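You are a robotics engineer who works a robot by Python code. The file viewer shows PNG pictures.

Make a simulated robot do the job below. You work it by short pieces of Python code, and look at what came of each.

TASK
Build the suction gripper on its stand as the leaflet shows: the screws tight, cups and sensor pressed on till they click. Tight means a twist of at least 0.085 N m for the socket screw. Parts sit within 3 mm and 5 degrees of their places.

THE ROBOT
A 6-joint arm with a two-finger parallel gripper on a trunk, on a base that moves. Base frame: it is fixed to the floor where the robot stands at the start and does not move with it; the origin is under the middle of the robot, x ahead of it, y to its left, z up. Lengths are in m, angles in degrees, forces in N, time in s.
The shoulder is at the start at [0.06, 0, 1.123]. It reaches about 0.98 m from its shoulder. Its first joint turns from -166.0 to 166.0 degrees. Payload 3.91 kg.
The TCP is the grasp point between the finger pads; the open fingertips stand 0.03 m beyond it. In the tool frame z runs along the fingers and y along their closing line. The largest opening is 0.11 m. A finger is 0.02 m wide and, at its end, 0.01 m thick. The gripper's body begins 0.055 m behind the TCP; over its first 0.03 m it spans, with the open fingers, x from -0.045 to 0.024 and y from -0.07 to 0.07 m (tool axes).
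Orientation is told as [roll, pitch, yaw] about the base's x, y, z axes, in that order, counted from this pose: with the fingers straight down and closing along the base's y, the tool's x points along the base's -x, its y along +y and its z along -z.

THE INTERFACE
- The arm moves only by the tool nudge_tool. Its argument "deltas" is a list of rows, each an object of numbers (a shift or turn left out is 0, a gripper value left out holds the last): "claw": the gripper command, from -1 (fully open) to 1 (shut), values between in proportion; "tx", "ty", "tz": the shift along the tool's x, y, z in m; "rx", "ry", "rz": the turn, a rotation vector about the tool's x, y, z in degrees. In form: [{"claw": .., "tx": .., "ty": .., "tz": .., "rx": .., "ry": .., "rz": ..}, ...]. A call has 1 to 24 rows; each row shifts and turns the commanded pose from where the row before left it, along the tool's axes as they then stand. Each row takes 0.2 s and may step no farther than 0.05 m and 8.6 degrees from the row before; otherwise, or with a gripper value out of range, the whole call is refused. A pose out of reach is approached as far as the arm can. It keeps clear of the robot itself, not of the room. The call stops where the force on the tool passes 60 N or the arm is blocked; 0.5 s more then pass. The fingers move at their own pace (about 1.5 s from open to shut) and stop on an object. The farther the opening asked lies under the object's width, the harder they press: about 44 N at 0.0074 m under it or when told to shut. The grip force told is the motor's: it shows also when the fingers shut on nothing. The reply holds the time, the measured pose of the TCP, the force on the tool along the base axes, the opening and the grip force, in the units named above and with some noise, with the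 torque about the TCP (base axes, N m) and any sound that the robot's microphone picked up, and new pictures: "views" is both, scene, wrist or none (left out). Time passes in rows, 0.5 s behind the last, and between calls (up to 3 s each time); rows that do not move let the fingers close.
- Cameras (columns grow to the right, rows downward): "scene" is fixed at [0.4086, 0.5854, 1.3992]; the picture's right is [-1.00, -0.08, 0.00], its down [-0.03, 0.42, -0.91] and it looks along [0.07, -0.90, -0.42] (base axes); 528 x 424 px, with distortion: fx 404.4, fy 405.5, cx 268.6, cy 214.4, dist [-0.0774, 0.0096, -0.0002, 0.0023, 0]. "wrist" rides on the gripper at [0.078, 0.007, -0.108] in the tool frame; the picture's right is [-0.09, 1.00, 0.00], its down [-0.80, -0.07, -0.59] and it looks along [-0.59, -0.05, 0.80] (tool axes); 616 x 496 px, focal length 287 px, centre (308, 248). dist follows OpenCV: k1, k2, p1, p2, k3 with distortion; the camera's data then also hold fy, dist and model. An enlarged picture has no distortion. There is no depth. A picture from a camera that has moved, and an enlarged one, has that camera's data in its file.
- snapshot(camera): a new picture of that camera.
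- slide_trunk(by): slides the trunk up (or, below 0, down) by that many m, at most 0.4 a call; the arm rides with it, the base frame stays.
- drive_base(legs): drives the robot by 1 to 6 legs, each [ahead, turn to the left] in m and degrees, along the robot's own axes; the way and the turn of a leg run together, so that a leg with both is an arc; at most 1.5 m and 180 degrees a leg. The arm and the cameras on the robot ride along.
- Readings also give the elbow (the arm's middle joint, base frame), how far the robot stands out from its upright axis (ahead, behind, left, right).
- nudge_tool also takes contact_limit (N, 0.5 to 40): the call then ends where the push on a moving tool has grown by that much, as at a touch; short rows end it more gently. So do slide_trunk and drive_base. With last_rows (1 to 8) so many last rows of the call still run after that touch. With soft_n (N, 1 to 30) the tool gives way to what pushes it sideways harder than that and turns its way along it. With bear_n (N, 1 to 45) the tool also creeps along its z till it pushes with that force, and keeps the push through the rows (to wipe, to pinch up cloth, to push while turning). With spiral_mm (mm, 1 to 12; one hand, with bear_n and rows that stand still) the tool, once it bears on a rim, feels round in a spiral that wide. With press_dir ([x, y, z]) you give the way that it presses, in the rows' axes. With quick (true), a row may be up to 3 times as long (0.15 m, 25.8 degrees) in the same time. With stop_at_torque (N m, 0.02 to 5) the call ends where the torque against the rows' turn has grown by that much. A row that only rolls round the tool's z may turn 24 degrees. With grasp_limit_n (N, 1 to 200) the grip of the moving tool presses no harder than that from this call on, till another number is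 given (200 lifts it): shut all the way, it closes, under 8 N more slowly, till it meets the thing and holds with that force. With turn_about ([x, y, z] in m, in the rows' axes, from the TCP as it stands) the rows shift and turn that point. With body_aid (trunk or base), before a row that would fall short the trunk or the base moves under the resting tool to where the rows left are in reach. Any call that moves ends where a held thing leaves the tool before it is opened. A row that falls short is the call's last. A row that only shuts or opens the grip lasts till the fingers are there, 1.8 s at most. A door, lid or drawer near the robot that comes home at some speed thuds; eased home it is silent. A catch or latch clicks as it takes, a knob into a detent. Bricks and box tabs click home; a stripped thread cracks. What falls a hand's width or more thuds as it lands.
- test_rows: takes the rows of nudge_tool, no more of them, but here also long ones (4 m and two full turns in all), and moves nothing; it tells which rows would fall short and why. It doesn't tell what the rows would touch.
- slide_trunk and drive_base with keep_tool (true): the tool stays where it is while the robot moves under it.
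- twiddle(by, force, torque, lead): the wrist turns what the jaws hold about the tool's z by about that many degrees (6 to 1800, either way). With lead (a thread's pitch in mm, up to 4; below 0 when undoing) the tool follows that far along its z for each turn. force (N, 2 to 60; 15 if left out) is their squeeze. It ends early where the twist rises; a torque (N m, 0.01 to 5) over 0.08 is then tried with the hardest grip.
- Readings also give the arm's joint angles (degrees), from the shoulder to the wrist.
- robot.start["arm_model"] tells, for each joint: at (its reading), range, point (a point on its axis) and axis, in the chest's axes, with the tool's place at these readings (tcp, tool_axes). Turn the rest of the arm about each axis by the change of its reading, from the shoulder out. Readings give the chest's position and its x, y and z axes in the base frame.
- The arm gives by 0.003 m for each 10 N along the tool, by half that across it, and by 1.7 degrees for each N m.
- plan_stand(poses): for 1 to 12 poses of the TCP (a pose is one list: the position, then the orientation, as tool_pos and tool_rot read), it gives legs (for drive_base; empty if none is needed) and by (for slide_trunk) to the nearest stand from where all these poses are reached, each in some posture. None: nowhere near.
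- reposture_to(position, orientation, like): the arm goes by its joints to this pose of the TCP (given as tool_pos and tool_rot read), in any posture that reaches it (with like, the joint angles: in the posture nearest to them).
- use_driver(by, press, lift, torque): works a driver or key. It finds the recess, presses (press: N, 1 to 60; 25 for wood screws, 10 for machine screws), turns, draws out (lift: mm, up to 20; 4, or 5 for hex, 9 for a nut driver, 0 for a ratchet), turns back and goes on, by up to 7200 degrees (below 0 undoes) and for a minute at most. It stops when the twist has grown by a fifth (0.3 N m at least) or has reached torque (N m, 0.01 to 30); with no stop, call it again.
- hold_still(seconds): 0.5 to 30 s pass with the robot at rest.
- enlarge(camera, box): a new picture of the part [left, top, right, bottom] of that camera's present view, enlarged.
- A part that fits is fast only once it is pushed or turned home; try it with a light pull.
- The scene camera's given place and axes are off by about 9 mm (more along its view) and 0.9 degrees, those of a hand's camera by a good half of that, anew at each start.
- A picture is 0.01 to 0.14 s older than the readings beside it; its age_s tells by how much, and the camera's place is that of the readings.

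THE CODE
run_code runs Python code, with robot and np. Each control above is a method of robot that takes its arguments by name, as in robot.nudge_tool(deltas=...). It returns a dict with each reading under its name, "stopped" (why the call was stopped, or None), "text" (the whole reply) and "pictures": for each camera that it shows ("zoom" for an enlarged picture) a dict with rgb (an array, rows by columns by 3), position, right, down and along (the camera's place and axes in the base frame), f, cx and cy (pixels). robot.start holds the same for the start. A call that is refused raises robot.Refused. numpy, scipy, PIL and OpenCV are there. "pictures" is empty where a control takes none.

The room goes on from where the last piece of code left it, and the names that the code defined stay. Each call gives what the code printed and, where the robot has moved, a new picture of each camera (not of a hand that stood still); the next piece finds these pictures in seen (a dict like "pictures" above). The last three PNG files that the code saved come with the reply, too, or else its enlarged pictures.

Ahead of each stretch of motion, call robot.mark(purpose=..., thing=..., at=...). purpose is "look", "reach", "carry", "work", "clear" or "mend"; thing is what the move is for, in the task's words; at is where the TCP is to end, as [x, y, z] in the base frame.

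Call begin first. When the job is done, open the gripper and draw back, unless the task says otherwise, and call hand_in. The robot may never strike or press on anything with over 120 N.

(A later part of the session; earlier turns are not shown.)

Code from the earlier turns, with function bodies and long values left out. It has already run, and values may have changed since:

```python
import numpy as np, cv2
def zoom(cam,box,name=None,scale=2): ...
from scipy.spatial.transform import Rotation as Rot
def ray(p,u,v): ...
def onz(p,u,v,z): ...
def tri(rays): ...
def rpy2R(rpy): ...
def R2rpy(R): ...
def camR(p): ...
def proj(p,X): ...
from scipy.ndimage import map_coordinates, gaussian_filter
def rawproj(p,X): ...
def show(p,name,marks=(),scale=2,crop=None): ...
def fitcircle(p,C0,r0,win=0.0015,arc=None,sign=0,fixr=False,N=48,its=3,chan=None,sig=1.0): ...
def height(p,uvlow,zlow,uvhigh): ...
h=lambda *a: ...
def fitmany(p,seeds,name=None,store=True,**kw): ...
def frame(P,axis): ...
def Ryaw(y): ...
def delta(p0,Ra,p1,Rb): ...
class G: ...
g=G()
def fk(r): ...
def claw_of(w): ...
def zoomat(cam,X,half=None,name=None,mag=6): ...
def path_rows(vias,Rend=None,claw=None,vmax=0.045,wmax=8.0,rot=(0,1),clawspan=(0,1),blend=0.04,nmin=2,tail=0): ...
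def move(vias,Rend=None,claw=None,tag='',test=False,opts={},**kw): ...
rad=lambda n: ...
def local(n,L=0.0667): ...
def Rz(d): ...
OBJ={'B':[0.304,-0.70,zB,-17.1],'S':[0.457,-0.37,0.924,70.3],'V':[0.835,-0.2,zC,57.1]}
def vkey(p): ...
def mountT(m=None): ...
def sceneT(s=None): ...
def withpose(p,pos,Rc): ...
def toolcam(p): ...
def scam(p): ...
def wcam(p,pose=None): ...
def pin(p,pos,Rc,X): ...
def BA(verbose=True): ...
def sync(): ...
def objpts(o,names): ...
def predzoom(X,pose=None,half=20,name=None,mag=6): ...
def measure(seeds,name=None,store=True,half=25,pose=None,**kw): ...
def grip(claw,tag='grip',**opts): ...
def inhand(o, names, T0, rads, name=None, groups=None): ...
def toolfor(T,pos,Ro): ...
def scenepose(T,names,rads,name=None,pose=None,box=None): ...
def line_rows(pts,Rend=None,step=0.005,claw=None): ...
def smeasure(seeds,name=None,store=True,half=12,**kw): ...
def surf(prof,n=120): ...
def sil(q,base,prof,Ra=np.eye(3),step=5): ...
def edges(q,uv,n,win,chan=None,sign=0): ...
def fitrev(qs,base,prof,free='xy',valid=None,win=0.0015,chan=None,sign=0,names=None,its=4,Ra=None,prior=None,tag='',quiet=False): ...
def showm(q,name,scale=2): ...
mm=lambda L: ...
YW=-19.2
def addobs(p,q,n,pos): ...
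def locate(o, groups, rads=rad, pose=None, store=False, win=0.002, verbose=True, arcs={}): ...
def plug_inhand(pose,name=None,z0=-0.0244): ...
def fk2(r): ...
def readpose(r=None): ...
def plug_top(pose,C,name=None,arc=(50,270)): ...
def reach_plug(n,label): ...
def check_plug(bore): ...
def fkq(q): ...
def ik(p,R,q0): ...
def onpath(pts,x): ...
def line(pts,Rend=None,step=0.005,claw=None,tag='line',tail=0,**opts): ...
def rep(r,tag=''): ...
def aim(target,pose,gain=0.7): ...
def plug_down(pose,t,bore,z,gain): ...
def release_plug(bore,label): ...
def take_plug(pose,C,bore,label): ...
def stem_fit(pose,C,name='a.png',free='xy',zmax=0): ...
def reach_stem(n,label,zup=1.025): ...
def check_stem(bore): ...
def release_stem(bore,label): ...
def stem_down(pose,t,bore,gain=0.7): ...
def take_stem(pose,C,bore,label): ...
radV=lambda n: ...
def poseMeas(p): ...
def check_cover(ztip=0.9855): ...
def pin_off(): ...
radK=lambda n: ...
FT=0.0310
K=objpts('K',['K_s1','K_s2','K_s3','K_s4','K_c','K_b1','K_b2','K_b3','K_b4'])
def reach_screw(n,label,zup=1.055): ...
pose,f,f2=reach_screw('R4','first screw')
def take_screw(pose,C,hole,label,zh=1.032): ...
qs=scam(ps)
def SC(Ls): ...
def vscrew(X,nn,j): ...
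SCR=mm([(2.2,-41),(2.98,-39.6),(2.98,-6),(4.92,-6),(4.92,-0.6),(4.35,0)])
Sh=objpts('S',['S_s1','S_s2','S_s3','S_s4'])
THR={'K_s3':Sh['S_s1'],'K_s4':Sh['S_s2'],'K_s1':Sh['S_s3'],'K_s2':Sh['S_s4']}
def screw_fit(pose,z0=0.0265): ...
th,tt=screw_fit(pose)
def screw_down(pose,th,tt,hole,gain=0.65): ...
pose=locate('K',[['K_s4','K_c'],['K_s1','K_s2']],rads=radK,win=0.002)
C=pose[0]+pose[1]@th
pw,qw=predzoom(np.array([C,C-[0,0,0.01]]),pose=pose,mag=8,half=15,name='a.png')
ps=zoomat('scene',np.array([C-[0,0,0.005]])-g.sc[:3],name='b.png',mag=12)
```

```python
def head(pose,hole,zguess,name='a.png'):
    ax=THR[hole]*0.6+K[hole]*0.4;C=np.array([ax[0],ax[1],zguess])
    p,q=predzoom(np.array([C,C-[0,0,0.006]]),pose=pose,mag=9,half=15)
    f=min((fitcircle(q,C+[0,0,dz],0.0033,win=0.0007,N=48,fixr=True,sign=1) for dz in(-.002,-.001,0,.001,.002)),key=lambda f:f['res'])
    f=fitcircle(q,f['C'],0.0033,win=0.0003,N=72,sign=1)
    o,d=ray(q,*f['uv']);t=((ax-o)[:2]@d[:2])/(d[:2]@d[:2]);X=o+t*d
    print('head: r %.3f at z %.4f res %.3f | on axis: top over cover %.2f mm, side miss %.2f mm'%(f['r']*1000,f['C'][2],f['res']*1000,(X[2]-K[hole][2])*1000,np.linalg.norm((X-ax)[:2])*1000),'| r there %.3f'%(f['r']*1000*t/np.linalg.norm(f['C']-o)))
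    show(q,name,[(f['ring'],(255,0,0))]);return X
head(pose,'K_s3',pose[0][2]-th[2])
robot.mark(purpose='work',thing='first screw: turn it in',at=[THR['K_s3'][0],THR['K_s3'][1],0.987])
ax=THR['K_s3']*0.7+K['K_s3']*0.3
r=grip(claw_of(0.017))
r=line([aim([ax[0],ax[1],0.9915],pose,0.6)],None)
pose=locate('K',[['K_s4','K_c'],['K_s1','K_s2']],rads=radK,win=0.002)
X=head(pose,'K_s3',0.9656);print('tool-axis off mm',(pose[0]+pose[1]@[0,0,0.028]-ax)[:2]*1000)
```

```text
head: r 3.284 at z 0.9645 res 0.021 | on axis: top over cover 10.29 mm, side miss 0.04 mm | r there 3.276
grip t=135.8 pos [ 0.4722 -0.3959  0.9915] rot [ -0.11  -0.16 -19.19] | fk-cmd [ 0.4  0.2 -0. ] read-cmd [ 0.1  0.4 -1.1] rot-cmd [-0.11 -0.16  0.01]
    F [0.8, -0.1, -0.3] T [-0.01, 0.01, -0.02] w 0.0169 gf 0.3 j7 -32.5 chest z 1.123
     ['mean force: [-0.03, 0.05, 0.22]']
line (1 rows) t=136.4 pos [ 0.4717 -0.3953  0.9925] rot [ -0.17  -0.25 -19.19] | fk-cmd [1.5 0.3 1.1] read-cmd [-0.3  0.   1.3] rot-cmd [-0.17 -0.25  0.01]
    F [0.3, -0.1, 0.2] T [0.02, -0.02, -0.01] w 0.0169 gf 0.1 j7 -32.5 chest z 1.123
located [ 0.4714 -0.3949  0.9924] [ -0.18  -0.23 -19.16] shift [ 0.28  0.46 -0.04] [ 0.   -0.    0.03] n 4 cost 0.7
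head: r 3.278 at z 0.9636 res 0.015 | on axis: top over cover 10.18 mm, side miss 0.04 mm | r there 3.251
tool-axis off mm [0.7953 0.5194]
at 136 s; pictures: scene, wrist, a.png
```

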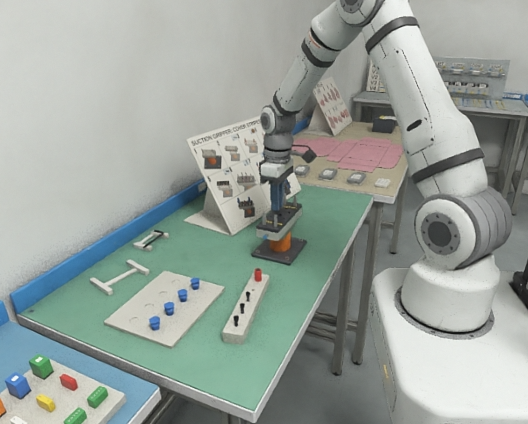

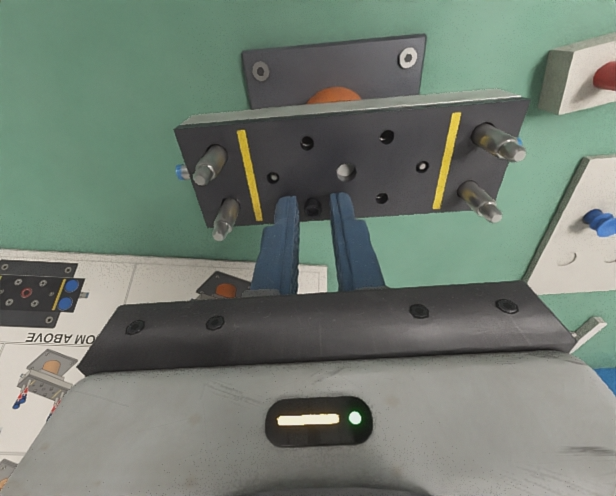

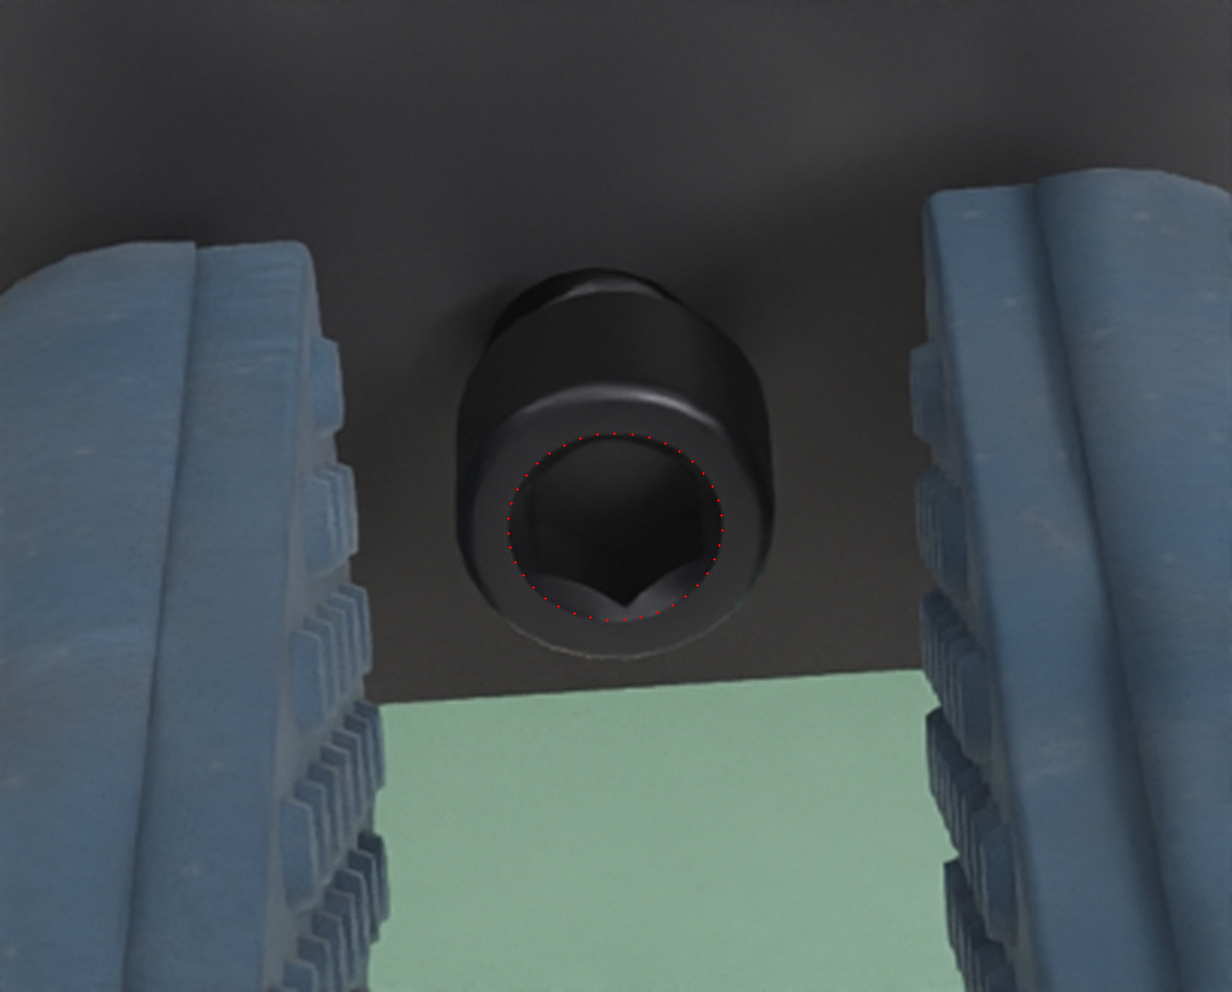

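```python
r=robot.twiddle(by=540,force=15,lead=1.0,torque=0.13)
rep(r,'twiddle');print(r['joint angles'])
pose=readpose();print(pose[0],R2rpy(pose[1]))
w=robot.snapshot(camera='wrist')
```

```text
twiddle t=163.0 pos [ 0.4702 -0.3956  0.991 ] rot [  0.22   0.09 160.56] | fk-cmd [-0.  -0.  -0.4] read-cmd [-1.6  0.5 -1. ] rot-cmd [  0.22   0.09 179.76]
    F [-0.3, -0.3, 0.5] T [0.04, 0.04, -0.02] w 0.0146 gf 0.0 j7 147.8 chest z 1.123
     ['mean force: [-0.13, 0.04, 0.14]', 'fingers rolled: 540.0', 'strokes: 4']
[51.8, 29.9, 0.0, 109.4, -0.2, 40.5, 147.8]
[ 0.4701 -0.3955  0.991 ] [  0.1771   0.0417 160.4961]
at 163 s; pictures: scene, wrist
```

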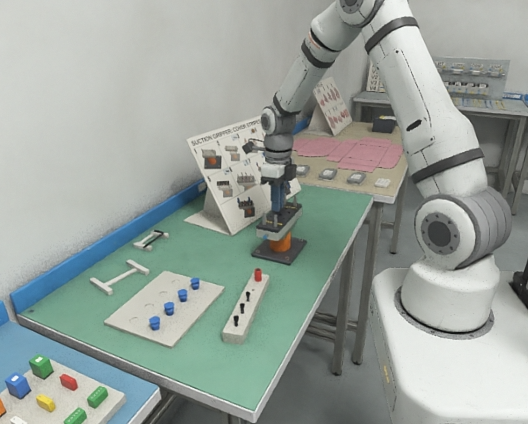

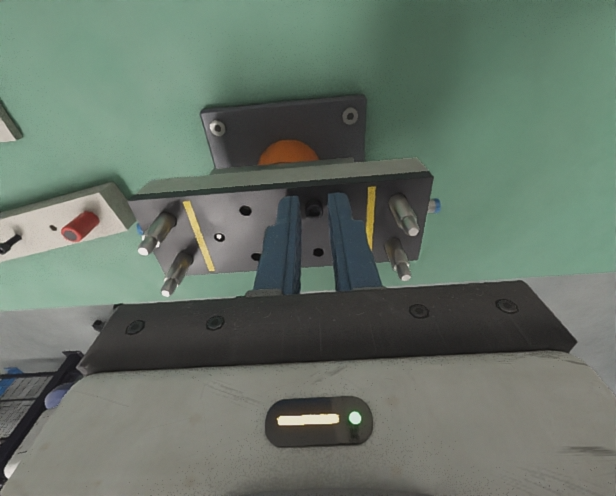

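```python
g.R=Ryaw(YW+180);g.p=np.array([g.p[0],g.p[1],pose[0][2]])
pose=locate('K',[['K_s4'],['K_s1','K_d1']],rads=radK,win=0.002)
X=head(pose,'K_s3',0.9635);print('tool-axis off mm',(pose[0]+pose[1]@[0,0,0.028]-ax)[:2]*1000,'fingertips over cover',(pose[0][2]-FT-K['K_c'][2])*1000)
ps=zoomat('scene',np.array([X])-g.sc[:3],name='b.png',mag=12)
```

```text
reject K_d1 0.00023505707852215286 0.002801089402443809
located [ 0.4705 -0.3956  0.9903] [  0.16   0.06 160.53] shift [ 0.36 -0.11 -0.63] [ 0.01 -0.02  0.03] n 2 cost 0.9
head: r 3.309 at z 0.9615 res 0.010 | on axis: top over cover 8.28 mm, side miss 0.01 mm | r there 3.277
tool-axis off mm [-0.2039 -0.1155] fingertips over cover 4.746849310174994
at 163 s; pictures: a.png, b.png
```

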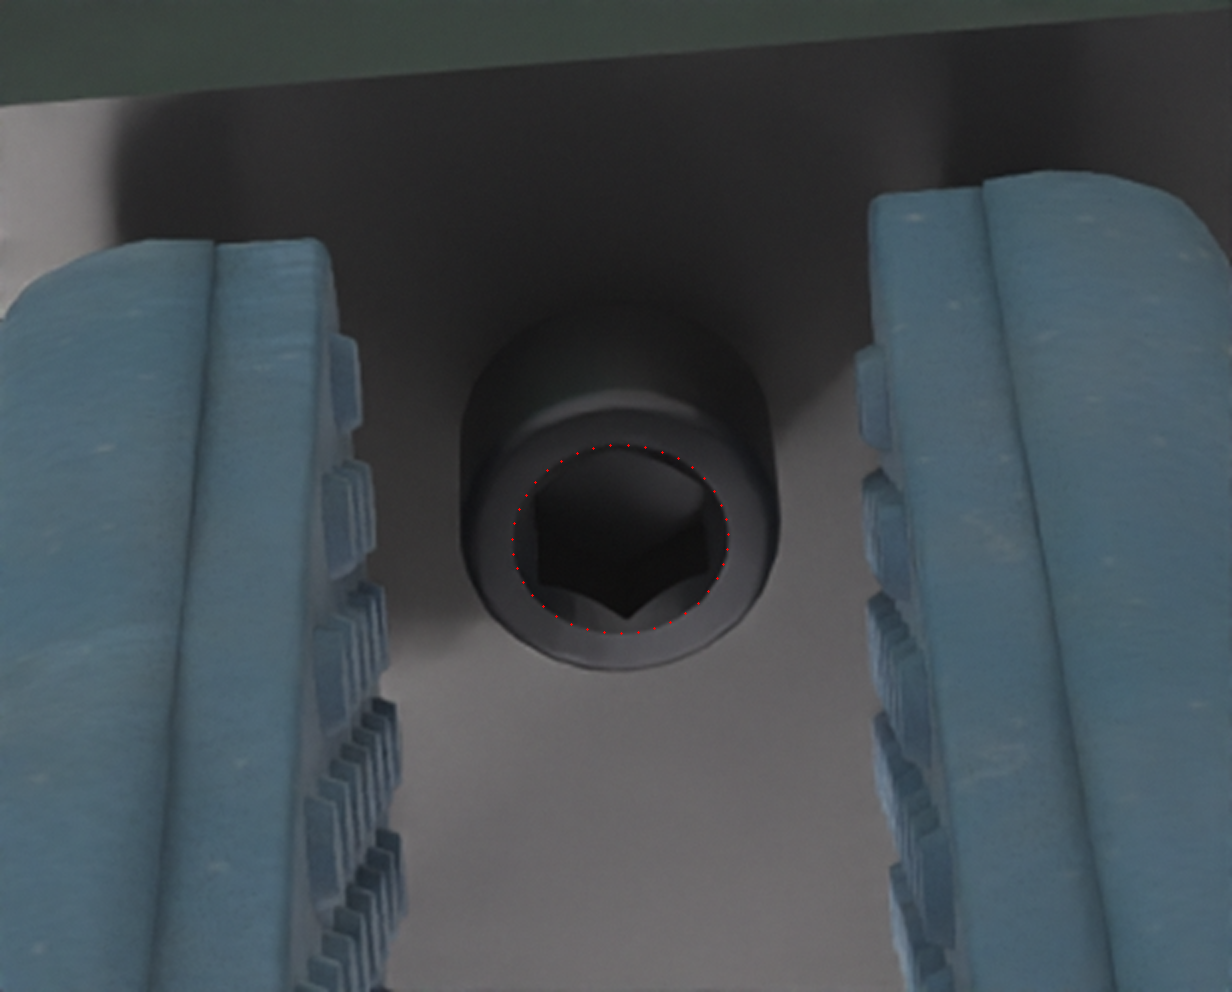

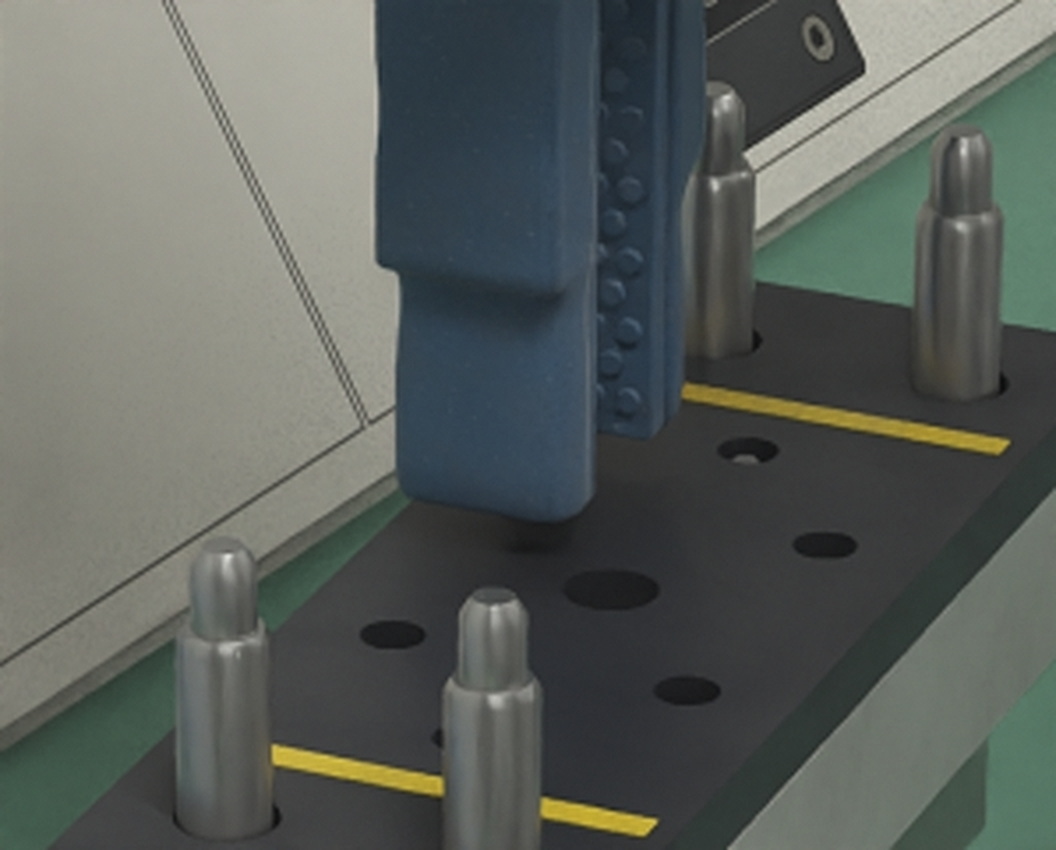

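```python
r=line([g.p-[0,0,0.0008]],None)
r=robot.twiddle(by=1300,force=15,lead=1.0,torque=0.15)
rep(r,'twiddle');print(r['joint angles'],r['stopped'])
pose=readpose();print(pose[0],R2rpy(pose[1]))
X=head(pose,'K_s3',0.9608);print('fingertips over cover',(pose[0][2]-FT-K['K_c'][2])*1000)
```

```text
line (1 rows) t=163.5 pos [ 0.4701 -0.3955  0.9892] rot [  0.16   0.   160.56] | fk-cmd [-0.1  0.1 -1. ] read-cmd [-1.3  0.1 -2.6] rot-cmd [ 0.16  0.   -0.24]
    F [-0.6, 0.6, 0.0] T [0.01, 0.01, 0.0] w 0.0146 gf 0.2 j7 147.8 chest z 1.123
twiddle t=228.3 pos [ 0.4702 -0.3955  0.9859] rot [ -0.42  -0.45 159.76] | fk-cmd [-0.1  0.1 -4.3] read-cmd [-0.3 -0.1 -4.3] rot-cmd [-0.42 -0.45 -1.04]
    F [-0.4, -1.4, -0.1] T [0.0, -0.02, -0.02] w 0.0154 gf 0.0 j7 148.2 chest z 1.123
     ['mean force: [0.41, 0.03, 0.29]', 'fingers rolled: 1080.0', 'strokes: 7']
[51.9, 30.7, 0.0, 109.0, 0.2, 40.9, 148.2] None
[ 0.4706 -0.3955  0.9859] [ -0.4293  -0.4322 159.7723]
head: r 3.255 at z 0.9608 res 0.017 | on axis: top over cover 6.45 mm, side miss 0.29 mm | r there 3.250
fingertips over cover 0.30438671810972817
at 228 s; pictures: scene, wrist, a.png
```

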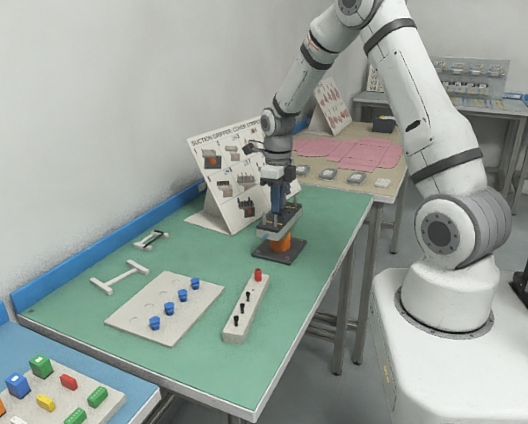

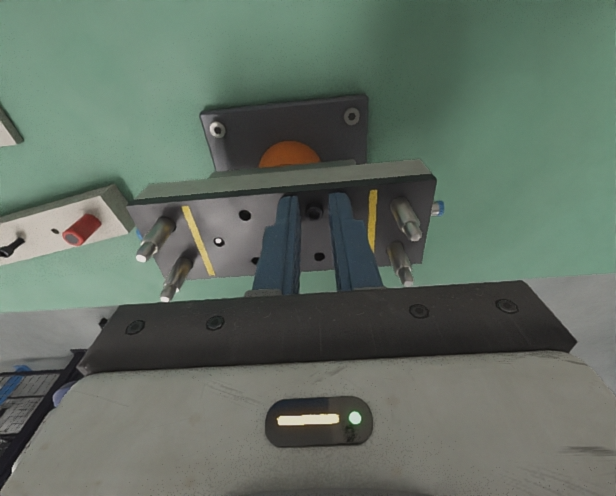

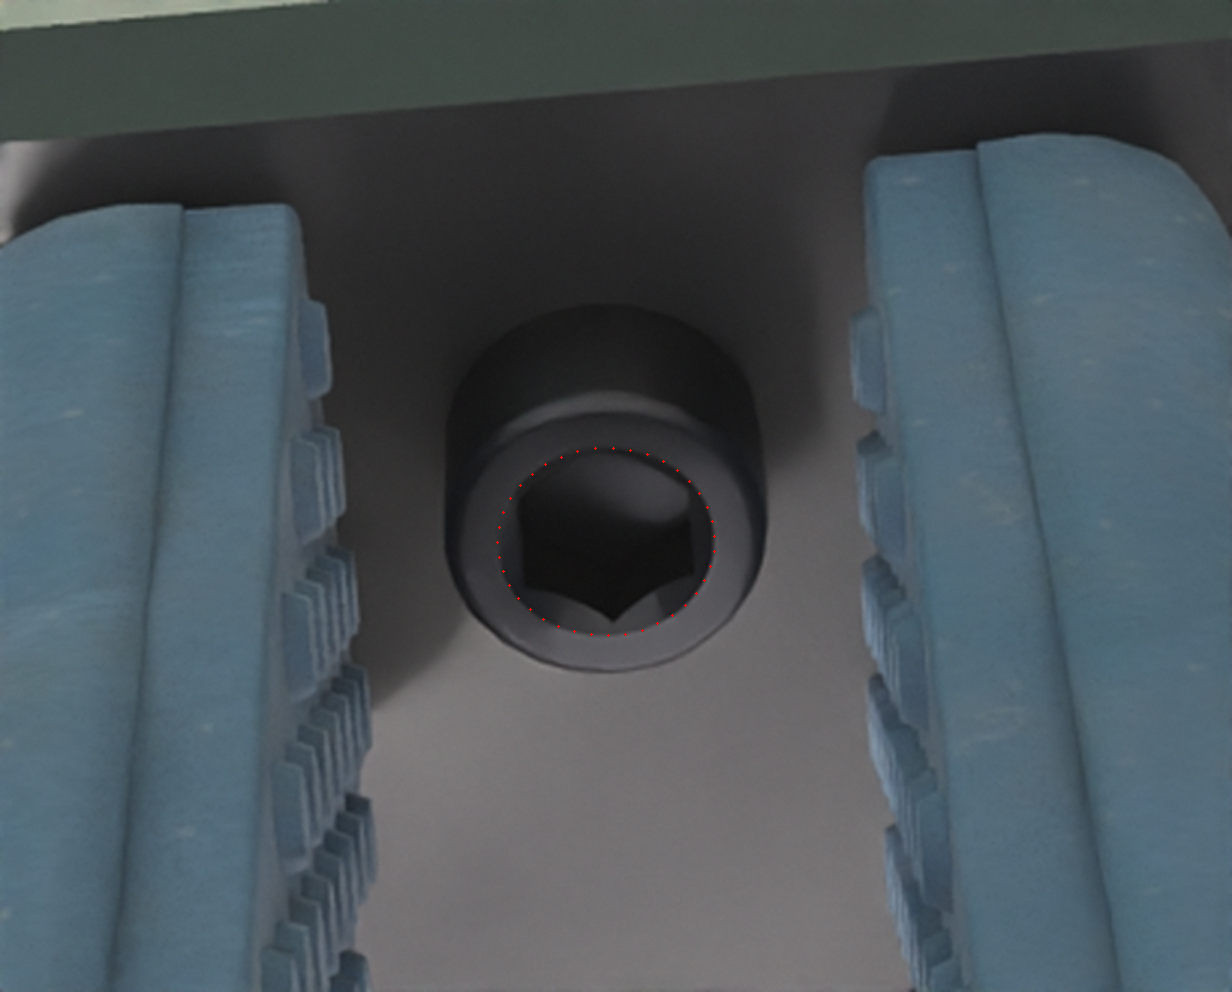

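```python
print(r['text'])
pose=locate('K',[['K_s4'],['K_s1']],rads=radK,win=0.002)
X=head(pose,'K_s3',0.9608);print('fingertips over cover',(pose[0][2]-FT-K['K_c'][2])*1000)
ps=zoomat('scene',np.array([X])-g.sc[:3],name='b.png',mag=14)
```

```text
clock: 228.3
tool_pos: [0.47, -0.3957, 0.9859]
tool_rot: [-0.4, -0.4, 159.8]
contact_force: [-0.4, -1.4, -0.1]
mean force: [0.41, 0.03, 0.29]
wrist_torque: [0.0, -0.02, -0.02]
gripper_width: 0.0154
grip_force: 0.0
joint angles: [51.9, 30.7, 0.0, 109.0, 0.2, 40.9, 148.2]
elbow: [0.3043, -0.1867, 1.4499]
trunk travel left (down, up): [-0.548, 0.062]
robot x, y, heading: [0.1, 0.0001, -0.0]
stands out: [0.469, 0.26, 0.263, 0.457]
chest position: [0.0996, 0.0009, 1.123]
chest axes: [[1.0, 0.0, -0.0001], [0.0, 1.0, 0.0], [0.0001, 0.0, 1.0]]
fingers rolled: 1080.0
strokes: 7
located [ 0.4709 -0.396   0.9861] [ -0.44  -0.42 159.82] shift [ 0.35 -0.48  0.21] [ 0.01 -0.02  0.05] n 2 cost 1.0
head: r 3.287 at z 0.9598 res 0.015 | on axis: top over cover 5.82 mm, side miss 0.00 mm | r there 3.273
fingertips over cover 0.5093927583629254
at 228 s; pictures: a.png, b.png
```

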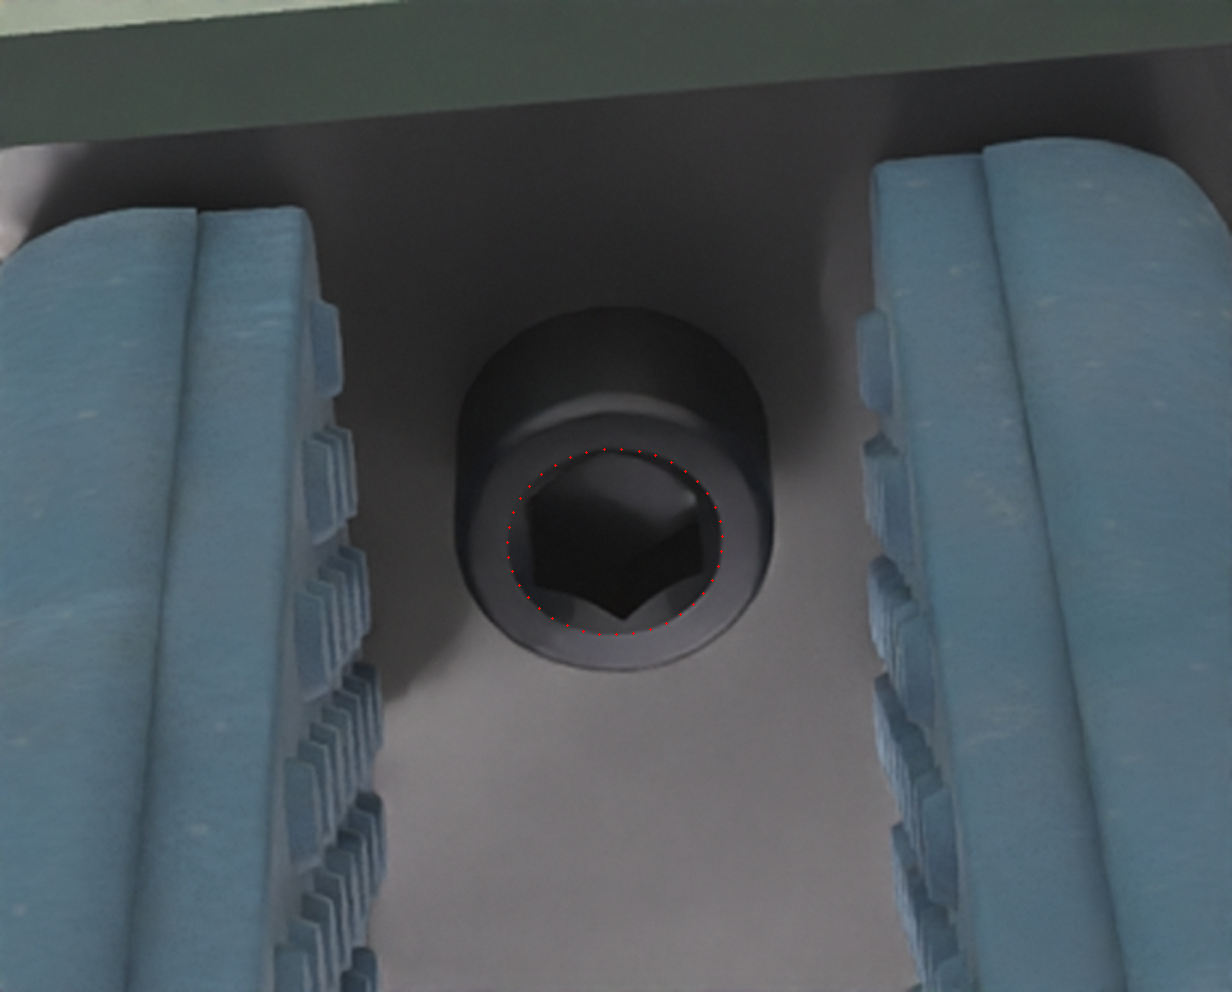

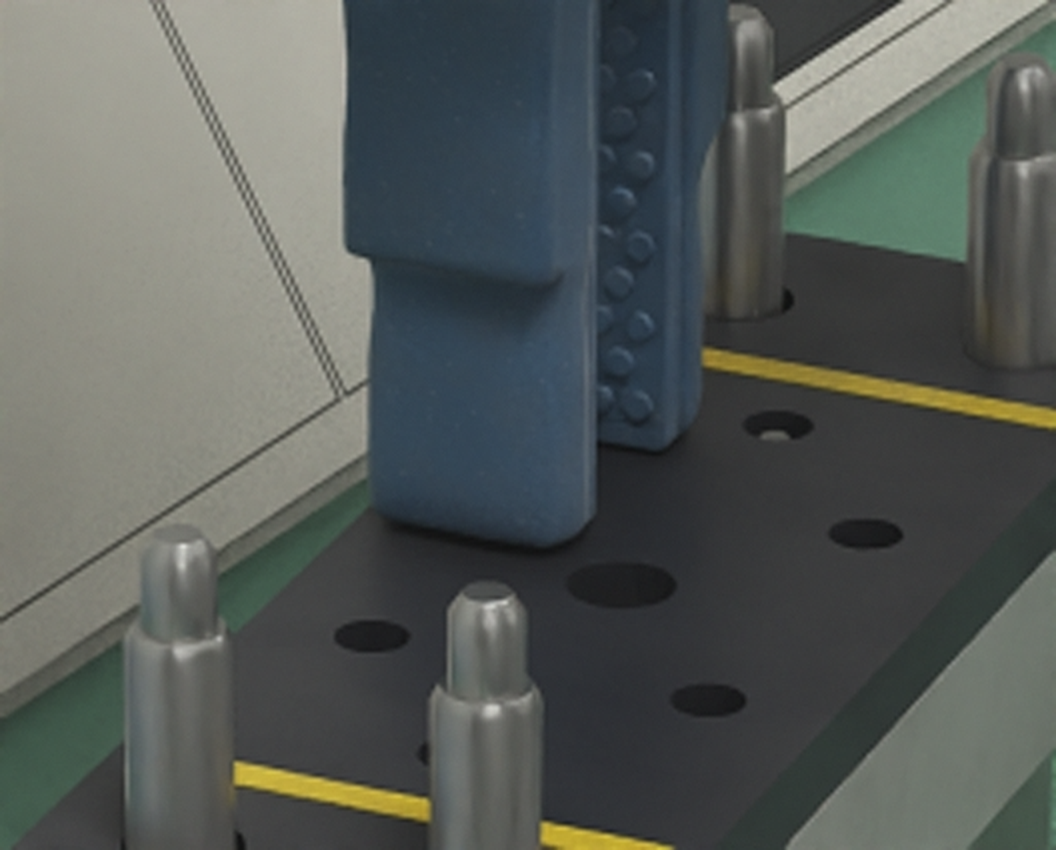

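```python
g.p=readpose()[0];g.R=rpy2R([-0.3,-0.3,160.0])
r=line([g.p+[0,0,0.0011]],None)
r=robot.twiddle(by=540,force=15,lead=1.0,torque=0.15)
rep(r,'twiddle');print(r['joint angles'],r['stopped'])
pose=readpose();print(pose[0],R2rpy(pose[1]))
X=head(pose,'K_s3',0.9606);print('fingertips over cover',(pose[0][2]-FT-K['K_c'][2])*1000)
```

```text
line (1 rows) t=228.7 pos [ 0.4701 -0.3954  0.9867] rot [ -0.42  -0.45 159.76] | fk-cmd [-0.5  0.1 -0.2] read-cmd [ 0.7 -0.5 -0.9] rot-cmd [-0.12 -0.15 -0.24]
    F [0.0, -0.7, -0.1] T [0.04, 0.02, 0.0] w 0.0154 gf 0.0 j7 148.2 chest z 1.1231
twiddle t=275.3 pos [ 0.4709 -0.3956  0.9876] rot [ -0.39  -0.28 150.9 ] | fk-cmd [ 0.3 -0.1  0.6] read-cmd [0.3 0.2 1. ] rot-cmd [-0.09  0.02 -9.1 ]
    F [0.3, 0.1, -0.3] T [0.0, -0.01, -0.02] w 0.0148 gf 0.0 j7 156.9 chest z 1.123
     ['mean force: [-0.2, 0.14, 0.4]', 'fingers rolled: 540.0', 'strokes: 6']
[51.9, 30.5, 0.0, 109.0, 0.4, 40.9, 156.9] None
[ 0.4709 -0.3956  0.9878] [ -0.3759  -0.2243 150.8361]
head: r 3.269 at z 0.9606 res 0.014 | on axis: top over cover 7.05 mm, side miss 0.29 mm | r there 3.244
fingertips over cover 2.2210305235155214
at 275 s; pictures: scene, wrist, a.png
```

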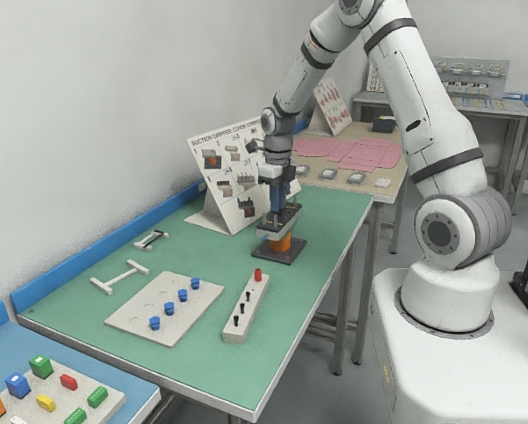

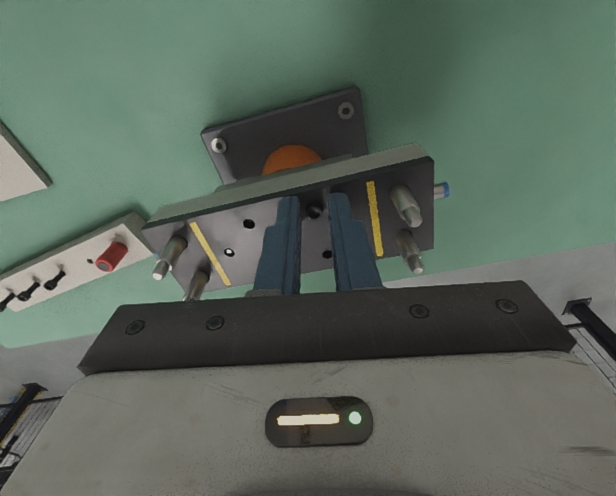

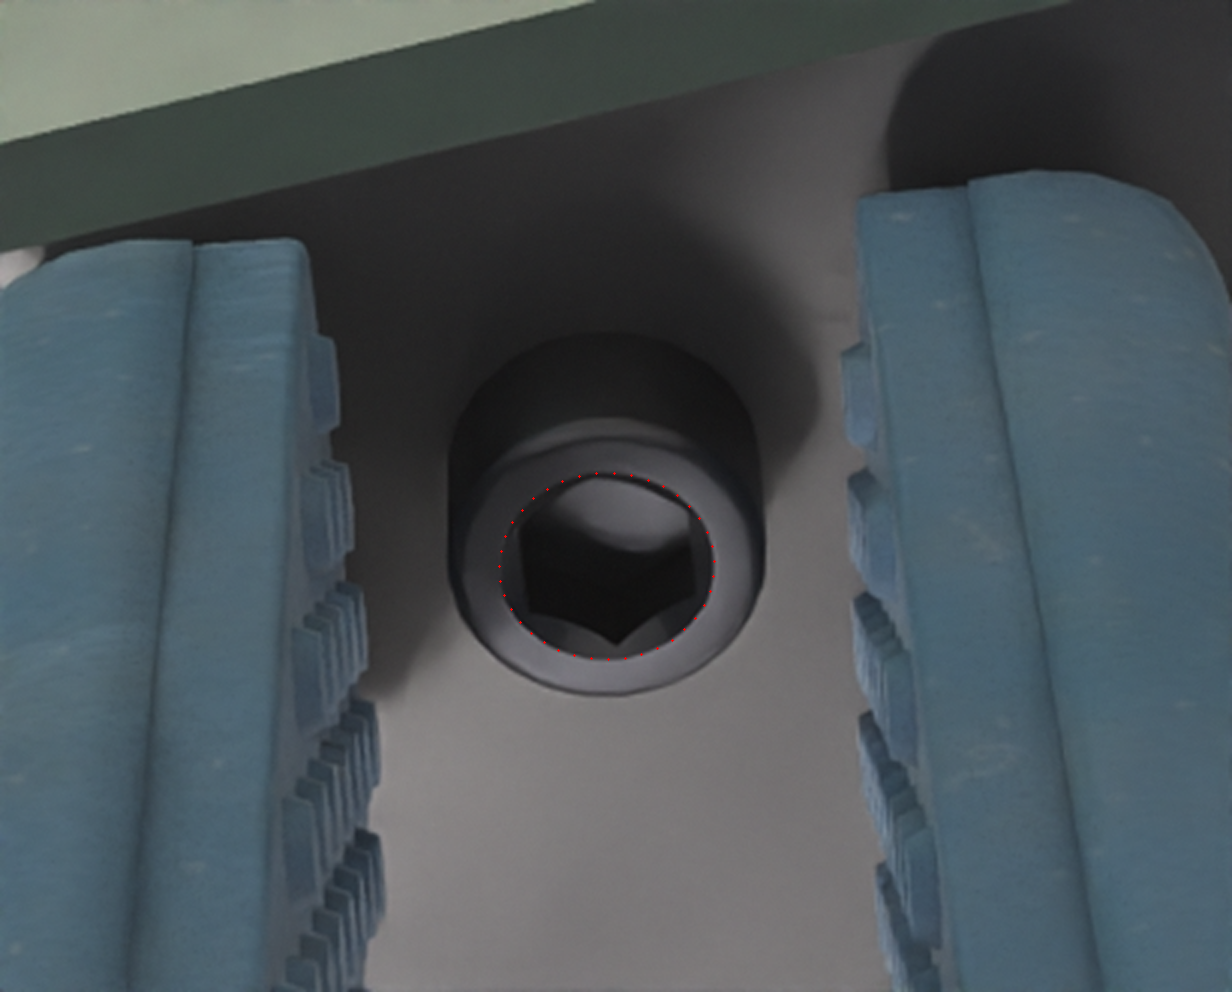

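```python
print([l for l in r['text'].split('\n')][-4:])
pose=locate('K',[['K_s4'],['K_s1']],rads=radK,win=0.002)
X=head(pose,'K_s3',0.9606);print('fingertips over cover',(pose[0][2]-FT-K['K_c'][2])*1000)
p,q=predzoom(np.array([X,X-[0,0,0.006]]),pose=pose,mag=12,half=12)
q['rgb']=np.clip((q['rgb']/255.)**0.6*300,0,255)
th_=np.linspace(0,6.283,60);ring=lambda r_,z:proj(q,np.c_[X[0]+r_*np.cos(th_),X[1]+r_*np.sin(th_),np.full(60,z)])
show(q,'b.png',[(ring(0.00492,K['K_c'][2]),(255,0,0)),(ring(0.00492,K['K_c'][2]+0.001),(0,255,0))])
```

```text
['chest position: [0.0996, 0.0009, 1.123]', 'chest axes: [[1.0, 0.0, -0.0001], [0.0, 1.0, 0.0], [0.0001, 0.0, 1.0]]', 'fingers rolled: 540.0', 'strokes: 6']
located [ 0.4714 -0.3962  0.9878] [ -0.39  -0.21 150.86] shift [ 0.53 -0.62  0.04] [ 0.   -0.02  0.03] n 2 cost 1.0
head: r 3.291 at z 0.9596 res 0.012 | on axis: top over cover 5.77 mm, side miss 0.03 mm | r there 3.273
fingertips over cover 2.2601533355292025
at 275 s; pictures: a.png, b.png
```

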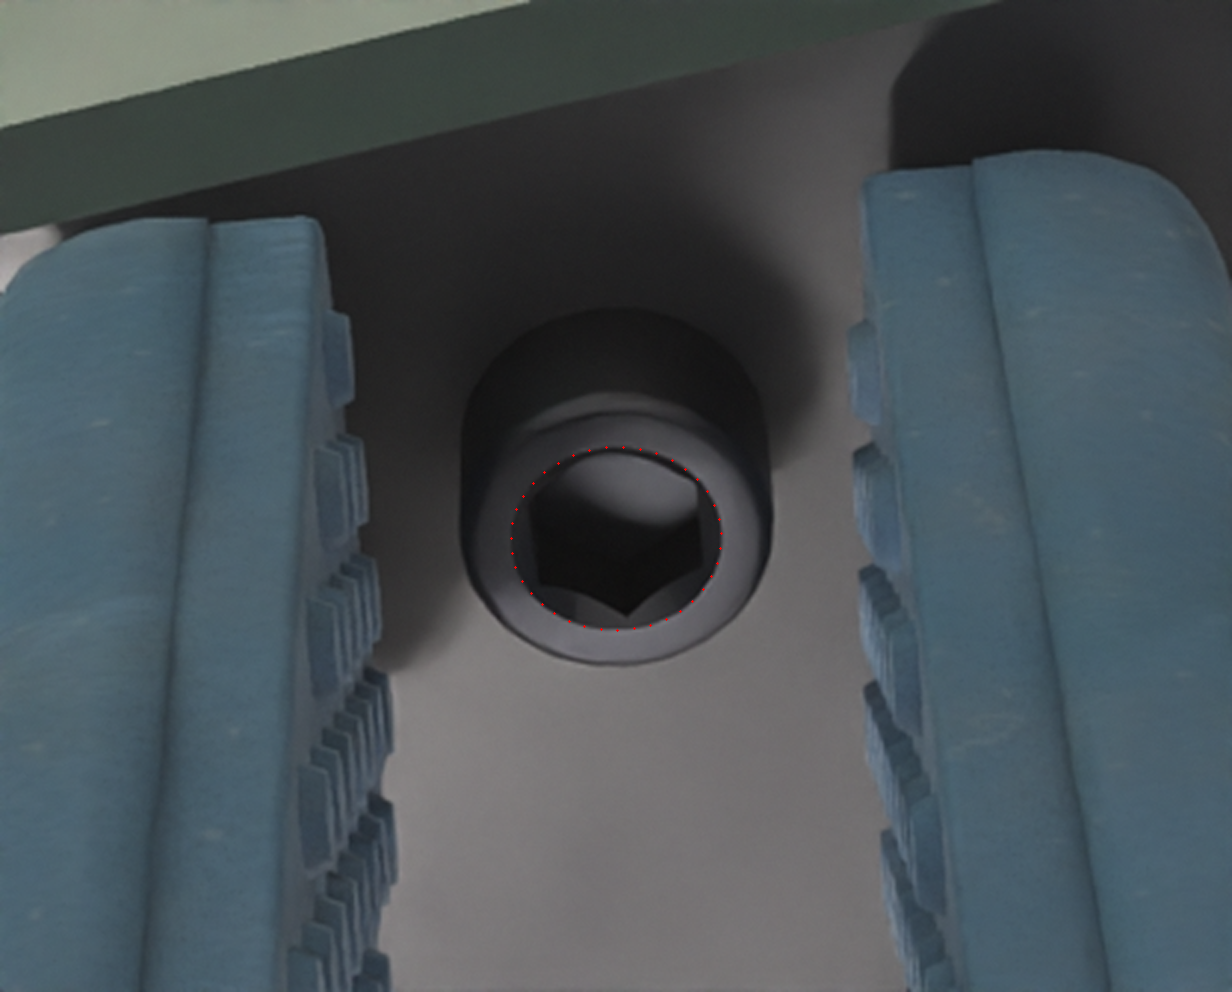

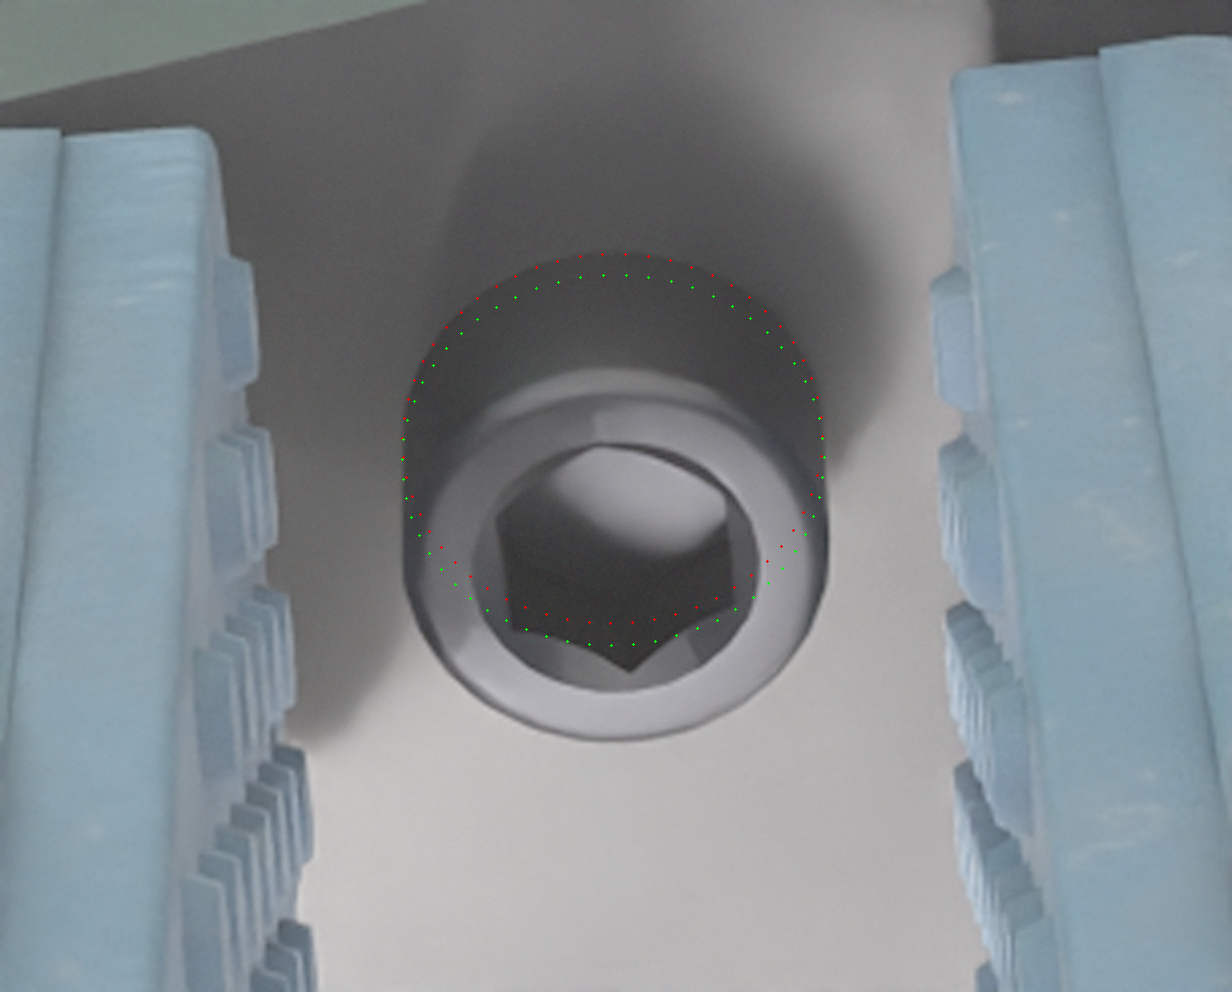

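```python
def roll_rows(total,step,**first):
    n=int(np.ceil(abs(total)/step));rows=[{'rz':total/n} for _ in range(n)]
    rows[0].update(first);return rows
def roll(total,step=22,tag='roll',pre=[],**opts):
    r=robot.nudge_tool(deltas=pre+roll_rows(total,step),**opts)
    if r['stopped']:
        y=R2rpy(fk2(r)[1])[2];cur=R2rpy(g.R);done=((cur[2]-y+180)%360)-180
        g.R=g.R@Rot.from_euler('z',done,degrees=True).as_matrix()
    else: g.R=g.R@Rot.from_euler('z',total,degrees=True).as_matrix()
    rep(r,tag);return r
g.p=pose[0].copy();g.R=rpy2R([-0.3,-0.25,150.86])
ax=THR['K_s3']*0.6+K['K_s3']*0.4
tgt=np.array([ax[0],ax[1],0.9866]);Rl=Ryaw(150.86)
d=delta(g.p,g.R,tgt,Rl);print(d)
g.p,g.R=tgt,Rl
r=roll(-66,pre=[d])
r=grip(1.0,grasp_limit_n=200)
r=roll(30,step=2.5,stop_at_torque=0.09)
```

```text
{'tx': -0.0009158256936746907, 'ty': -0.00017667517438943925, 'tz': 0.001240453345409795, 'rx': -0.2999995240346956, 'ry': 0.2499994288417145, 'rz': -0.0006544984695016507}
roll t=276.5 pos [ 0.4714 -0.3956  0.9871] rot [   0.09    0.38 -143.15] | fk-cmd [0.7 0.1 0.5] read-cmd [ 0.   0.5 -0.2] rot-cmd [ 0.09  0.38 -0.01]
    F [0.8, 0.1, 0.3] T [0.0, 0.0, 0.01] w 0.0148 gf 0.0 j7 90.8 chest z 1.123
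grip t=277.1 pos [ 0.4707 -0.3961  0.9871] rot [   0.09    0.38 -143.25] | fk-cmd [ 0.  -0.5  0.5] read-cmd [-0.3  0.7 -0.2] rot-cmd [ 0.09  0.38 -0.11]
    F [-0.4, 0.4, 0.3] T [0.02, -0.01, 0.0] w 0.0081 gf 44.0 j7 90.8 chest z 1.1231
     ['mean force: [0.03, 0.03, 0.34]']
roll t=278.1 pos [ 0.4714 -0.3956  0.9871] rot [   0.06    0.39 -146.85] | fk-cmd [0.7 0.1 0.5] read-cmd [-0.2  0.7 -0.2] rot-cmd [ 0.06  0.39 -0.  ]
    F [0.3, 0.2, 0.1] T [-0.01, -0.01, -0.03] w 0.0081 gf 43.7 j7 94.5 chest z 1.1231
     ['stopped in row 3: the torque grew by the amount asked; the commanded pose is now the measured one']
at 278 s; pictures: scene, wrist
```

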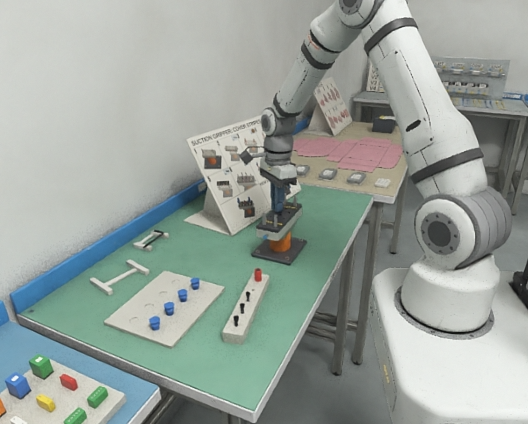

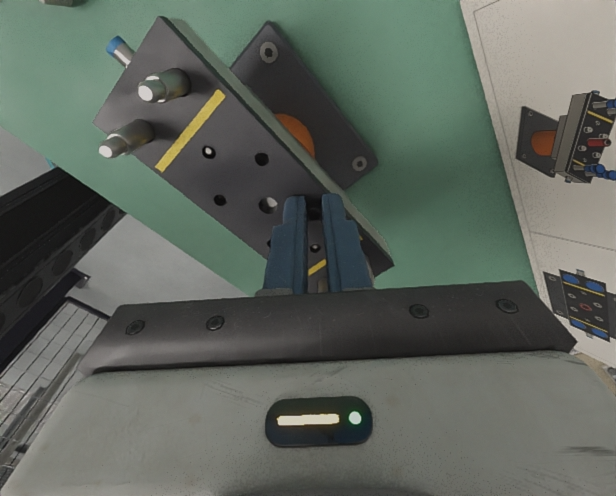

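```python
def hexang(hole,name=None):
    pose=readpose();ax=THR[hole]*0.6+K[hole]*0.4;C=np.array([ax[0],ax[1],K[hole][2]+0.006])
    p,q=predzoom(np.array([C]),pose=pose,mag=14,half=8)
    f=min((fitcircle(q,C+[dx,dy,0],0.0033,win=0.0007,N=48,fixr=True,sign=1) for dx in(-.001,0,.001) for dy in(-.001,0,.001)),key=lambda f:f['res'])
    C=f['C'];img=gaussian_filter(q['rgb'].astype(float).mean(2),1.0)
    fw=pose[1]@[-1,0,0];a0=np.degrees(np.arctan2(fw[1],fw[0]));best=[]
    for ang in np.arange(0,60,0.5):
        th=np.radians(np.arange(a0-65,a0+65,1.5));ph=(th-np.radians(ang))%(np.pi/3)-np.pi/6
        rr=0.00255/np.cos(ph);sc=[]
        for rs in (1.0,1.03):
          for slope in (0.6,1.0):
            zz=-(0.00328-rr*rs)*slope
            P_=lambda d:proj(q,C+np.c_[(rr*rs+d)*np.cos(th),(rr*rs+d)*np.sin(th),zz])
            a_,b_=P_(0.00008),P_(-0.00008)
            sc.append(np.abs(map_coordinates(img,[a_[:,1],a_[:,0]],order=1)-map_coordinates(img,[b_[:,1],b_[:,0]],order=1)).mean())
        best.append((max(sc),ang))
    s,ang=max(best);print('hex vertex at %.1f deg (mod 60), score %.1f / median %.1f; hand yaw %.1f'%(ang,s,np.median([b[0] for b in best]),a0))
    if name:
        q['rgb']=np.clip((q['rgb']/255.)**0.6*300,0,255);th=np.radians(ang+60*np.arange(6))
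        show(q,name,[(proj(q,C+np.c_[0.00295*np.cos(th),0.00295*np.sin(th),np.full(6,-0.0003)]),(255,0,0))],scale=1)
    return ang
hexang('K_s3','a.png')
r=roll(24,step=2.0,stop_at_torque=0.13)
hexang('K_s3','b.png')
```

```text
hex vertex at 33.0 deg (mod 60), score 13.9 / median 4.7; hand yaw -146.9
roll t=279.1 pos [ 0.4714 -0.3956  0.9871] rot [   0.04    0.39 -149.75] | fk-cmd [0.7 0.1 0.5] read-cmd [-0.1  0.8 -0.2] rot-cmd [0.04 0.39 0.  ]
    F [-0.2, 0.4, 2.1] T [0.04, 0.01, -0.05] w 0.0081 gf 43.6 j7 97.4 chest z 1.1231
     ['stopped in row 3: the torque grew by the amount asked; the commanded pose is now the measured one']
hex vertex at 33.0 deg (mod 60), score 14.4 / median 5.1; hand yaw -149.8
at 279 s; pictures: scene, wrist, a.png, b.png
```

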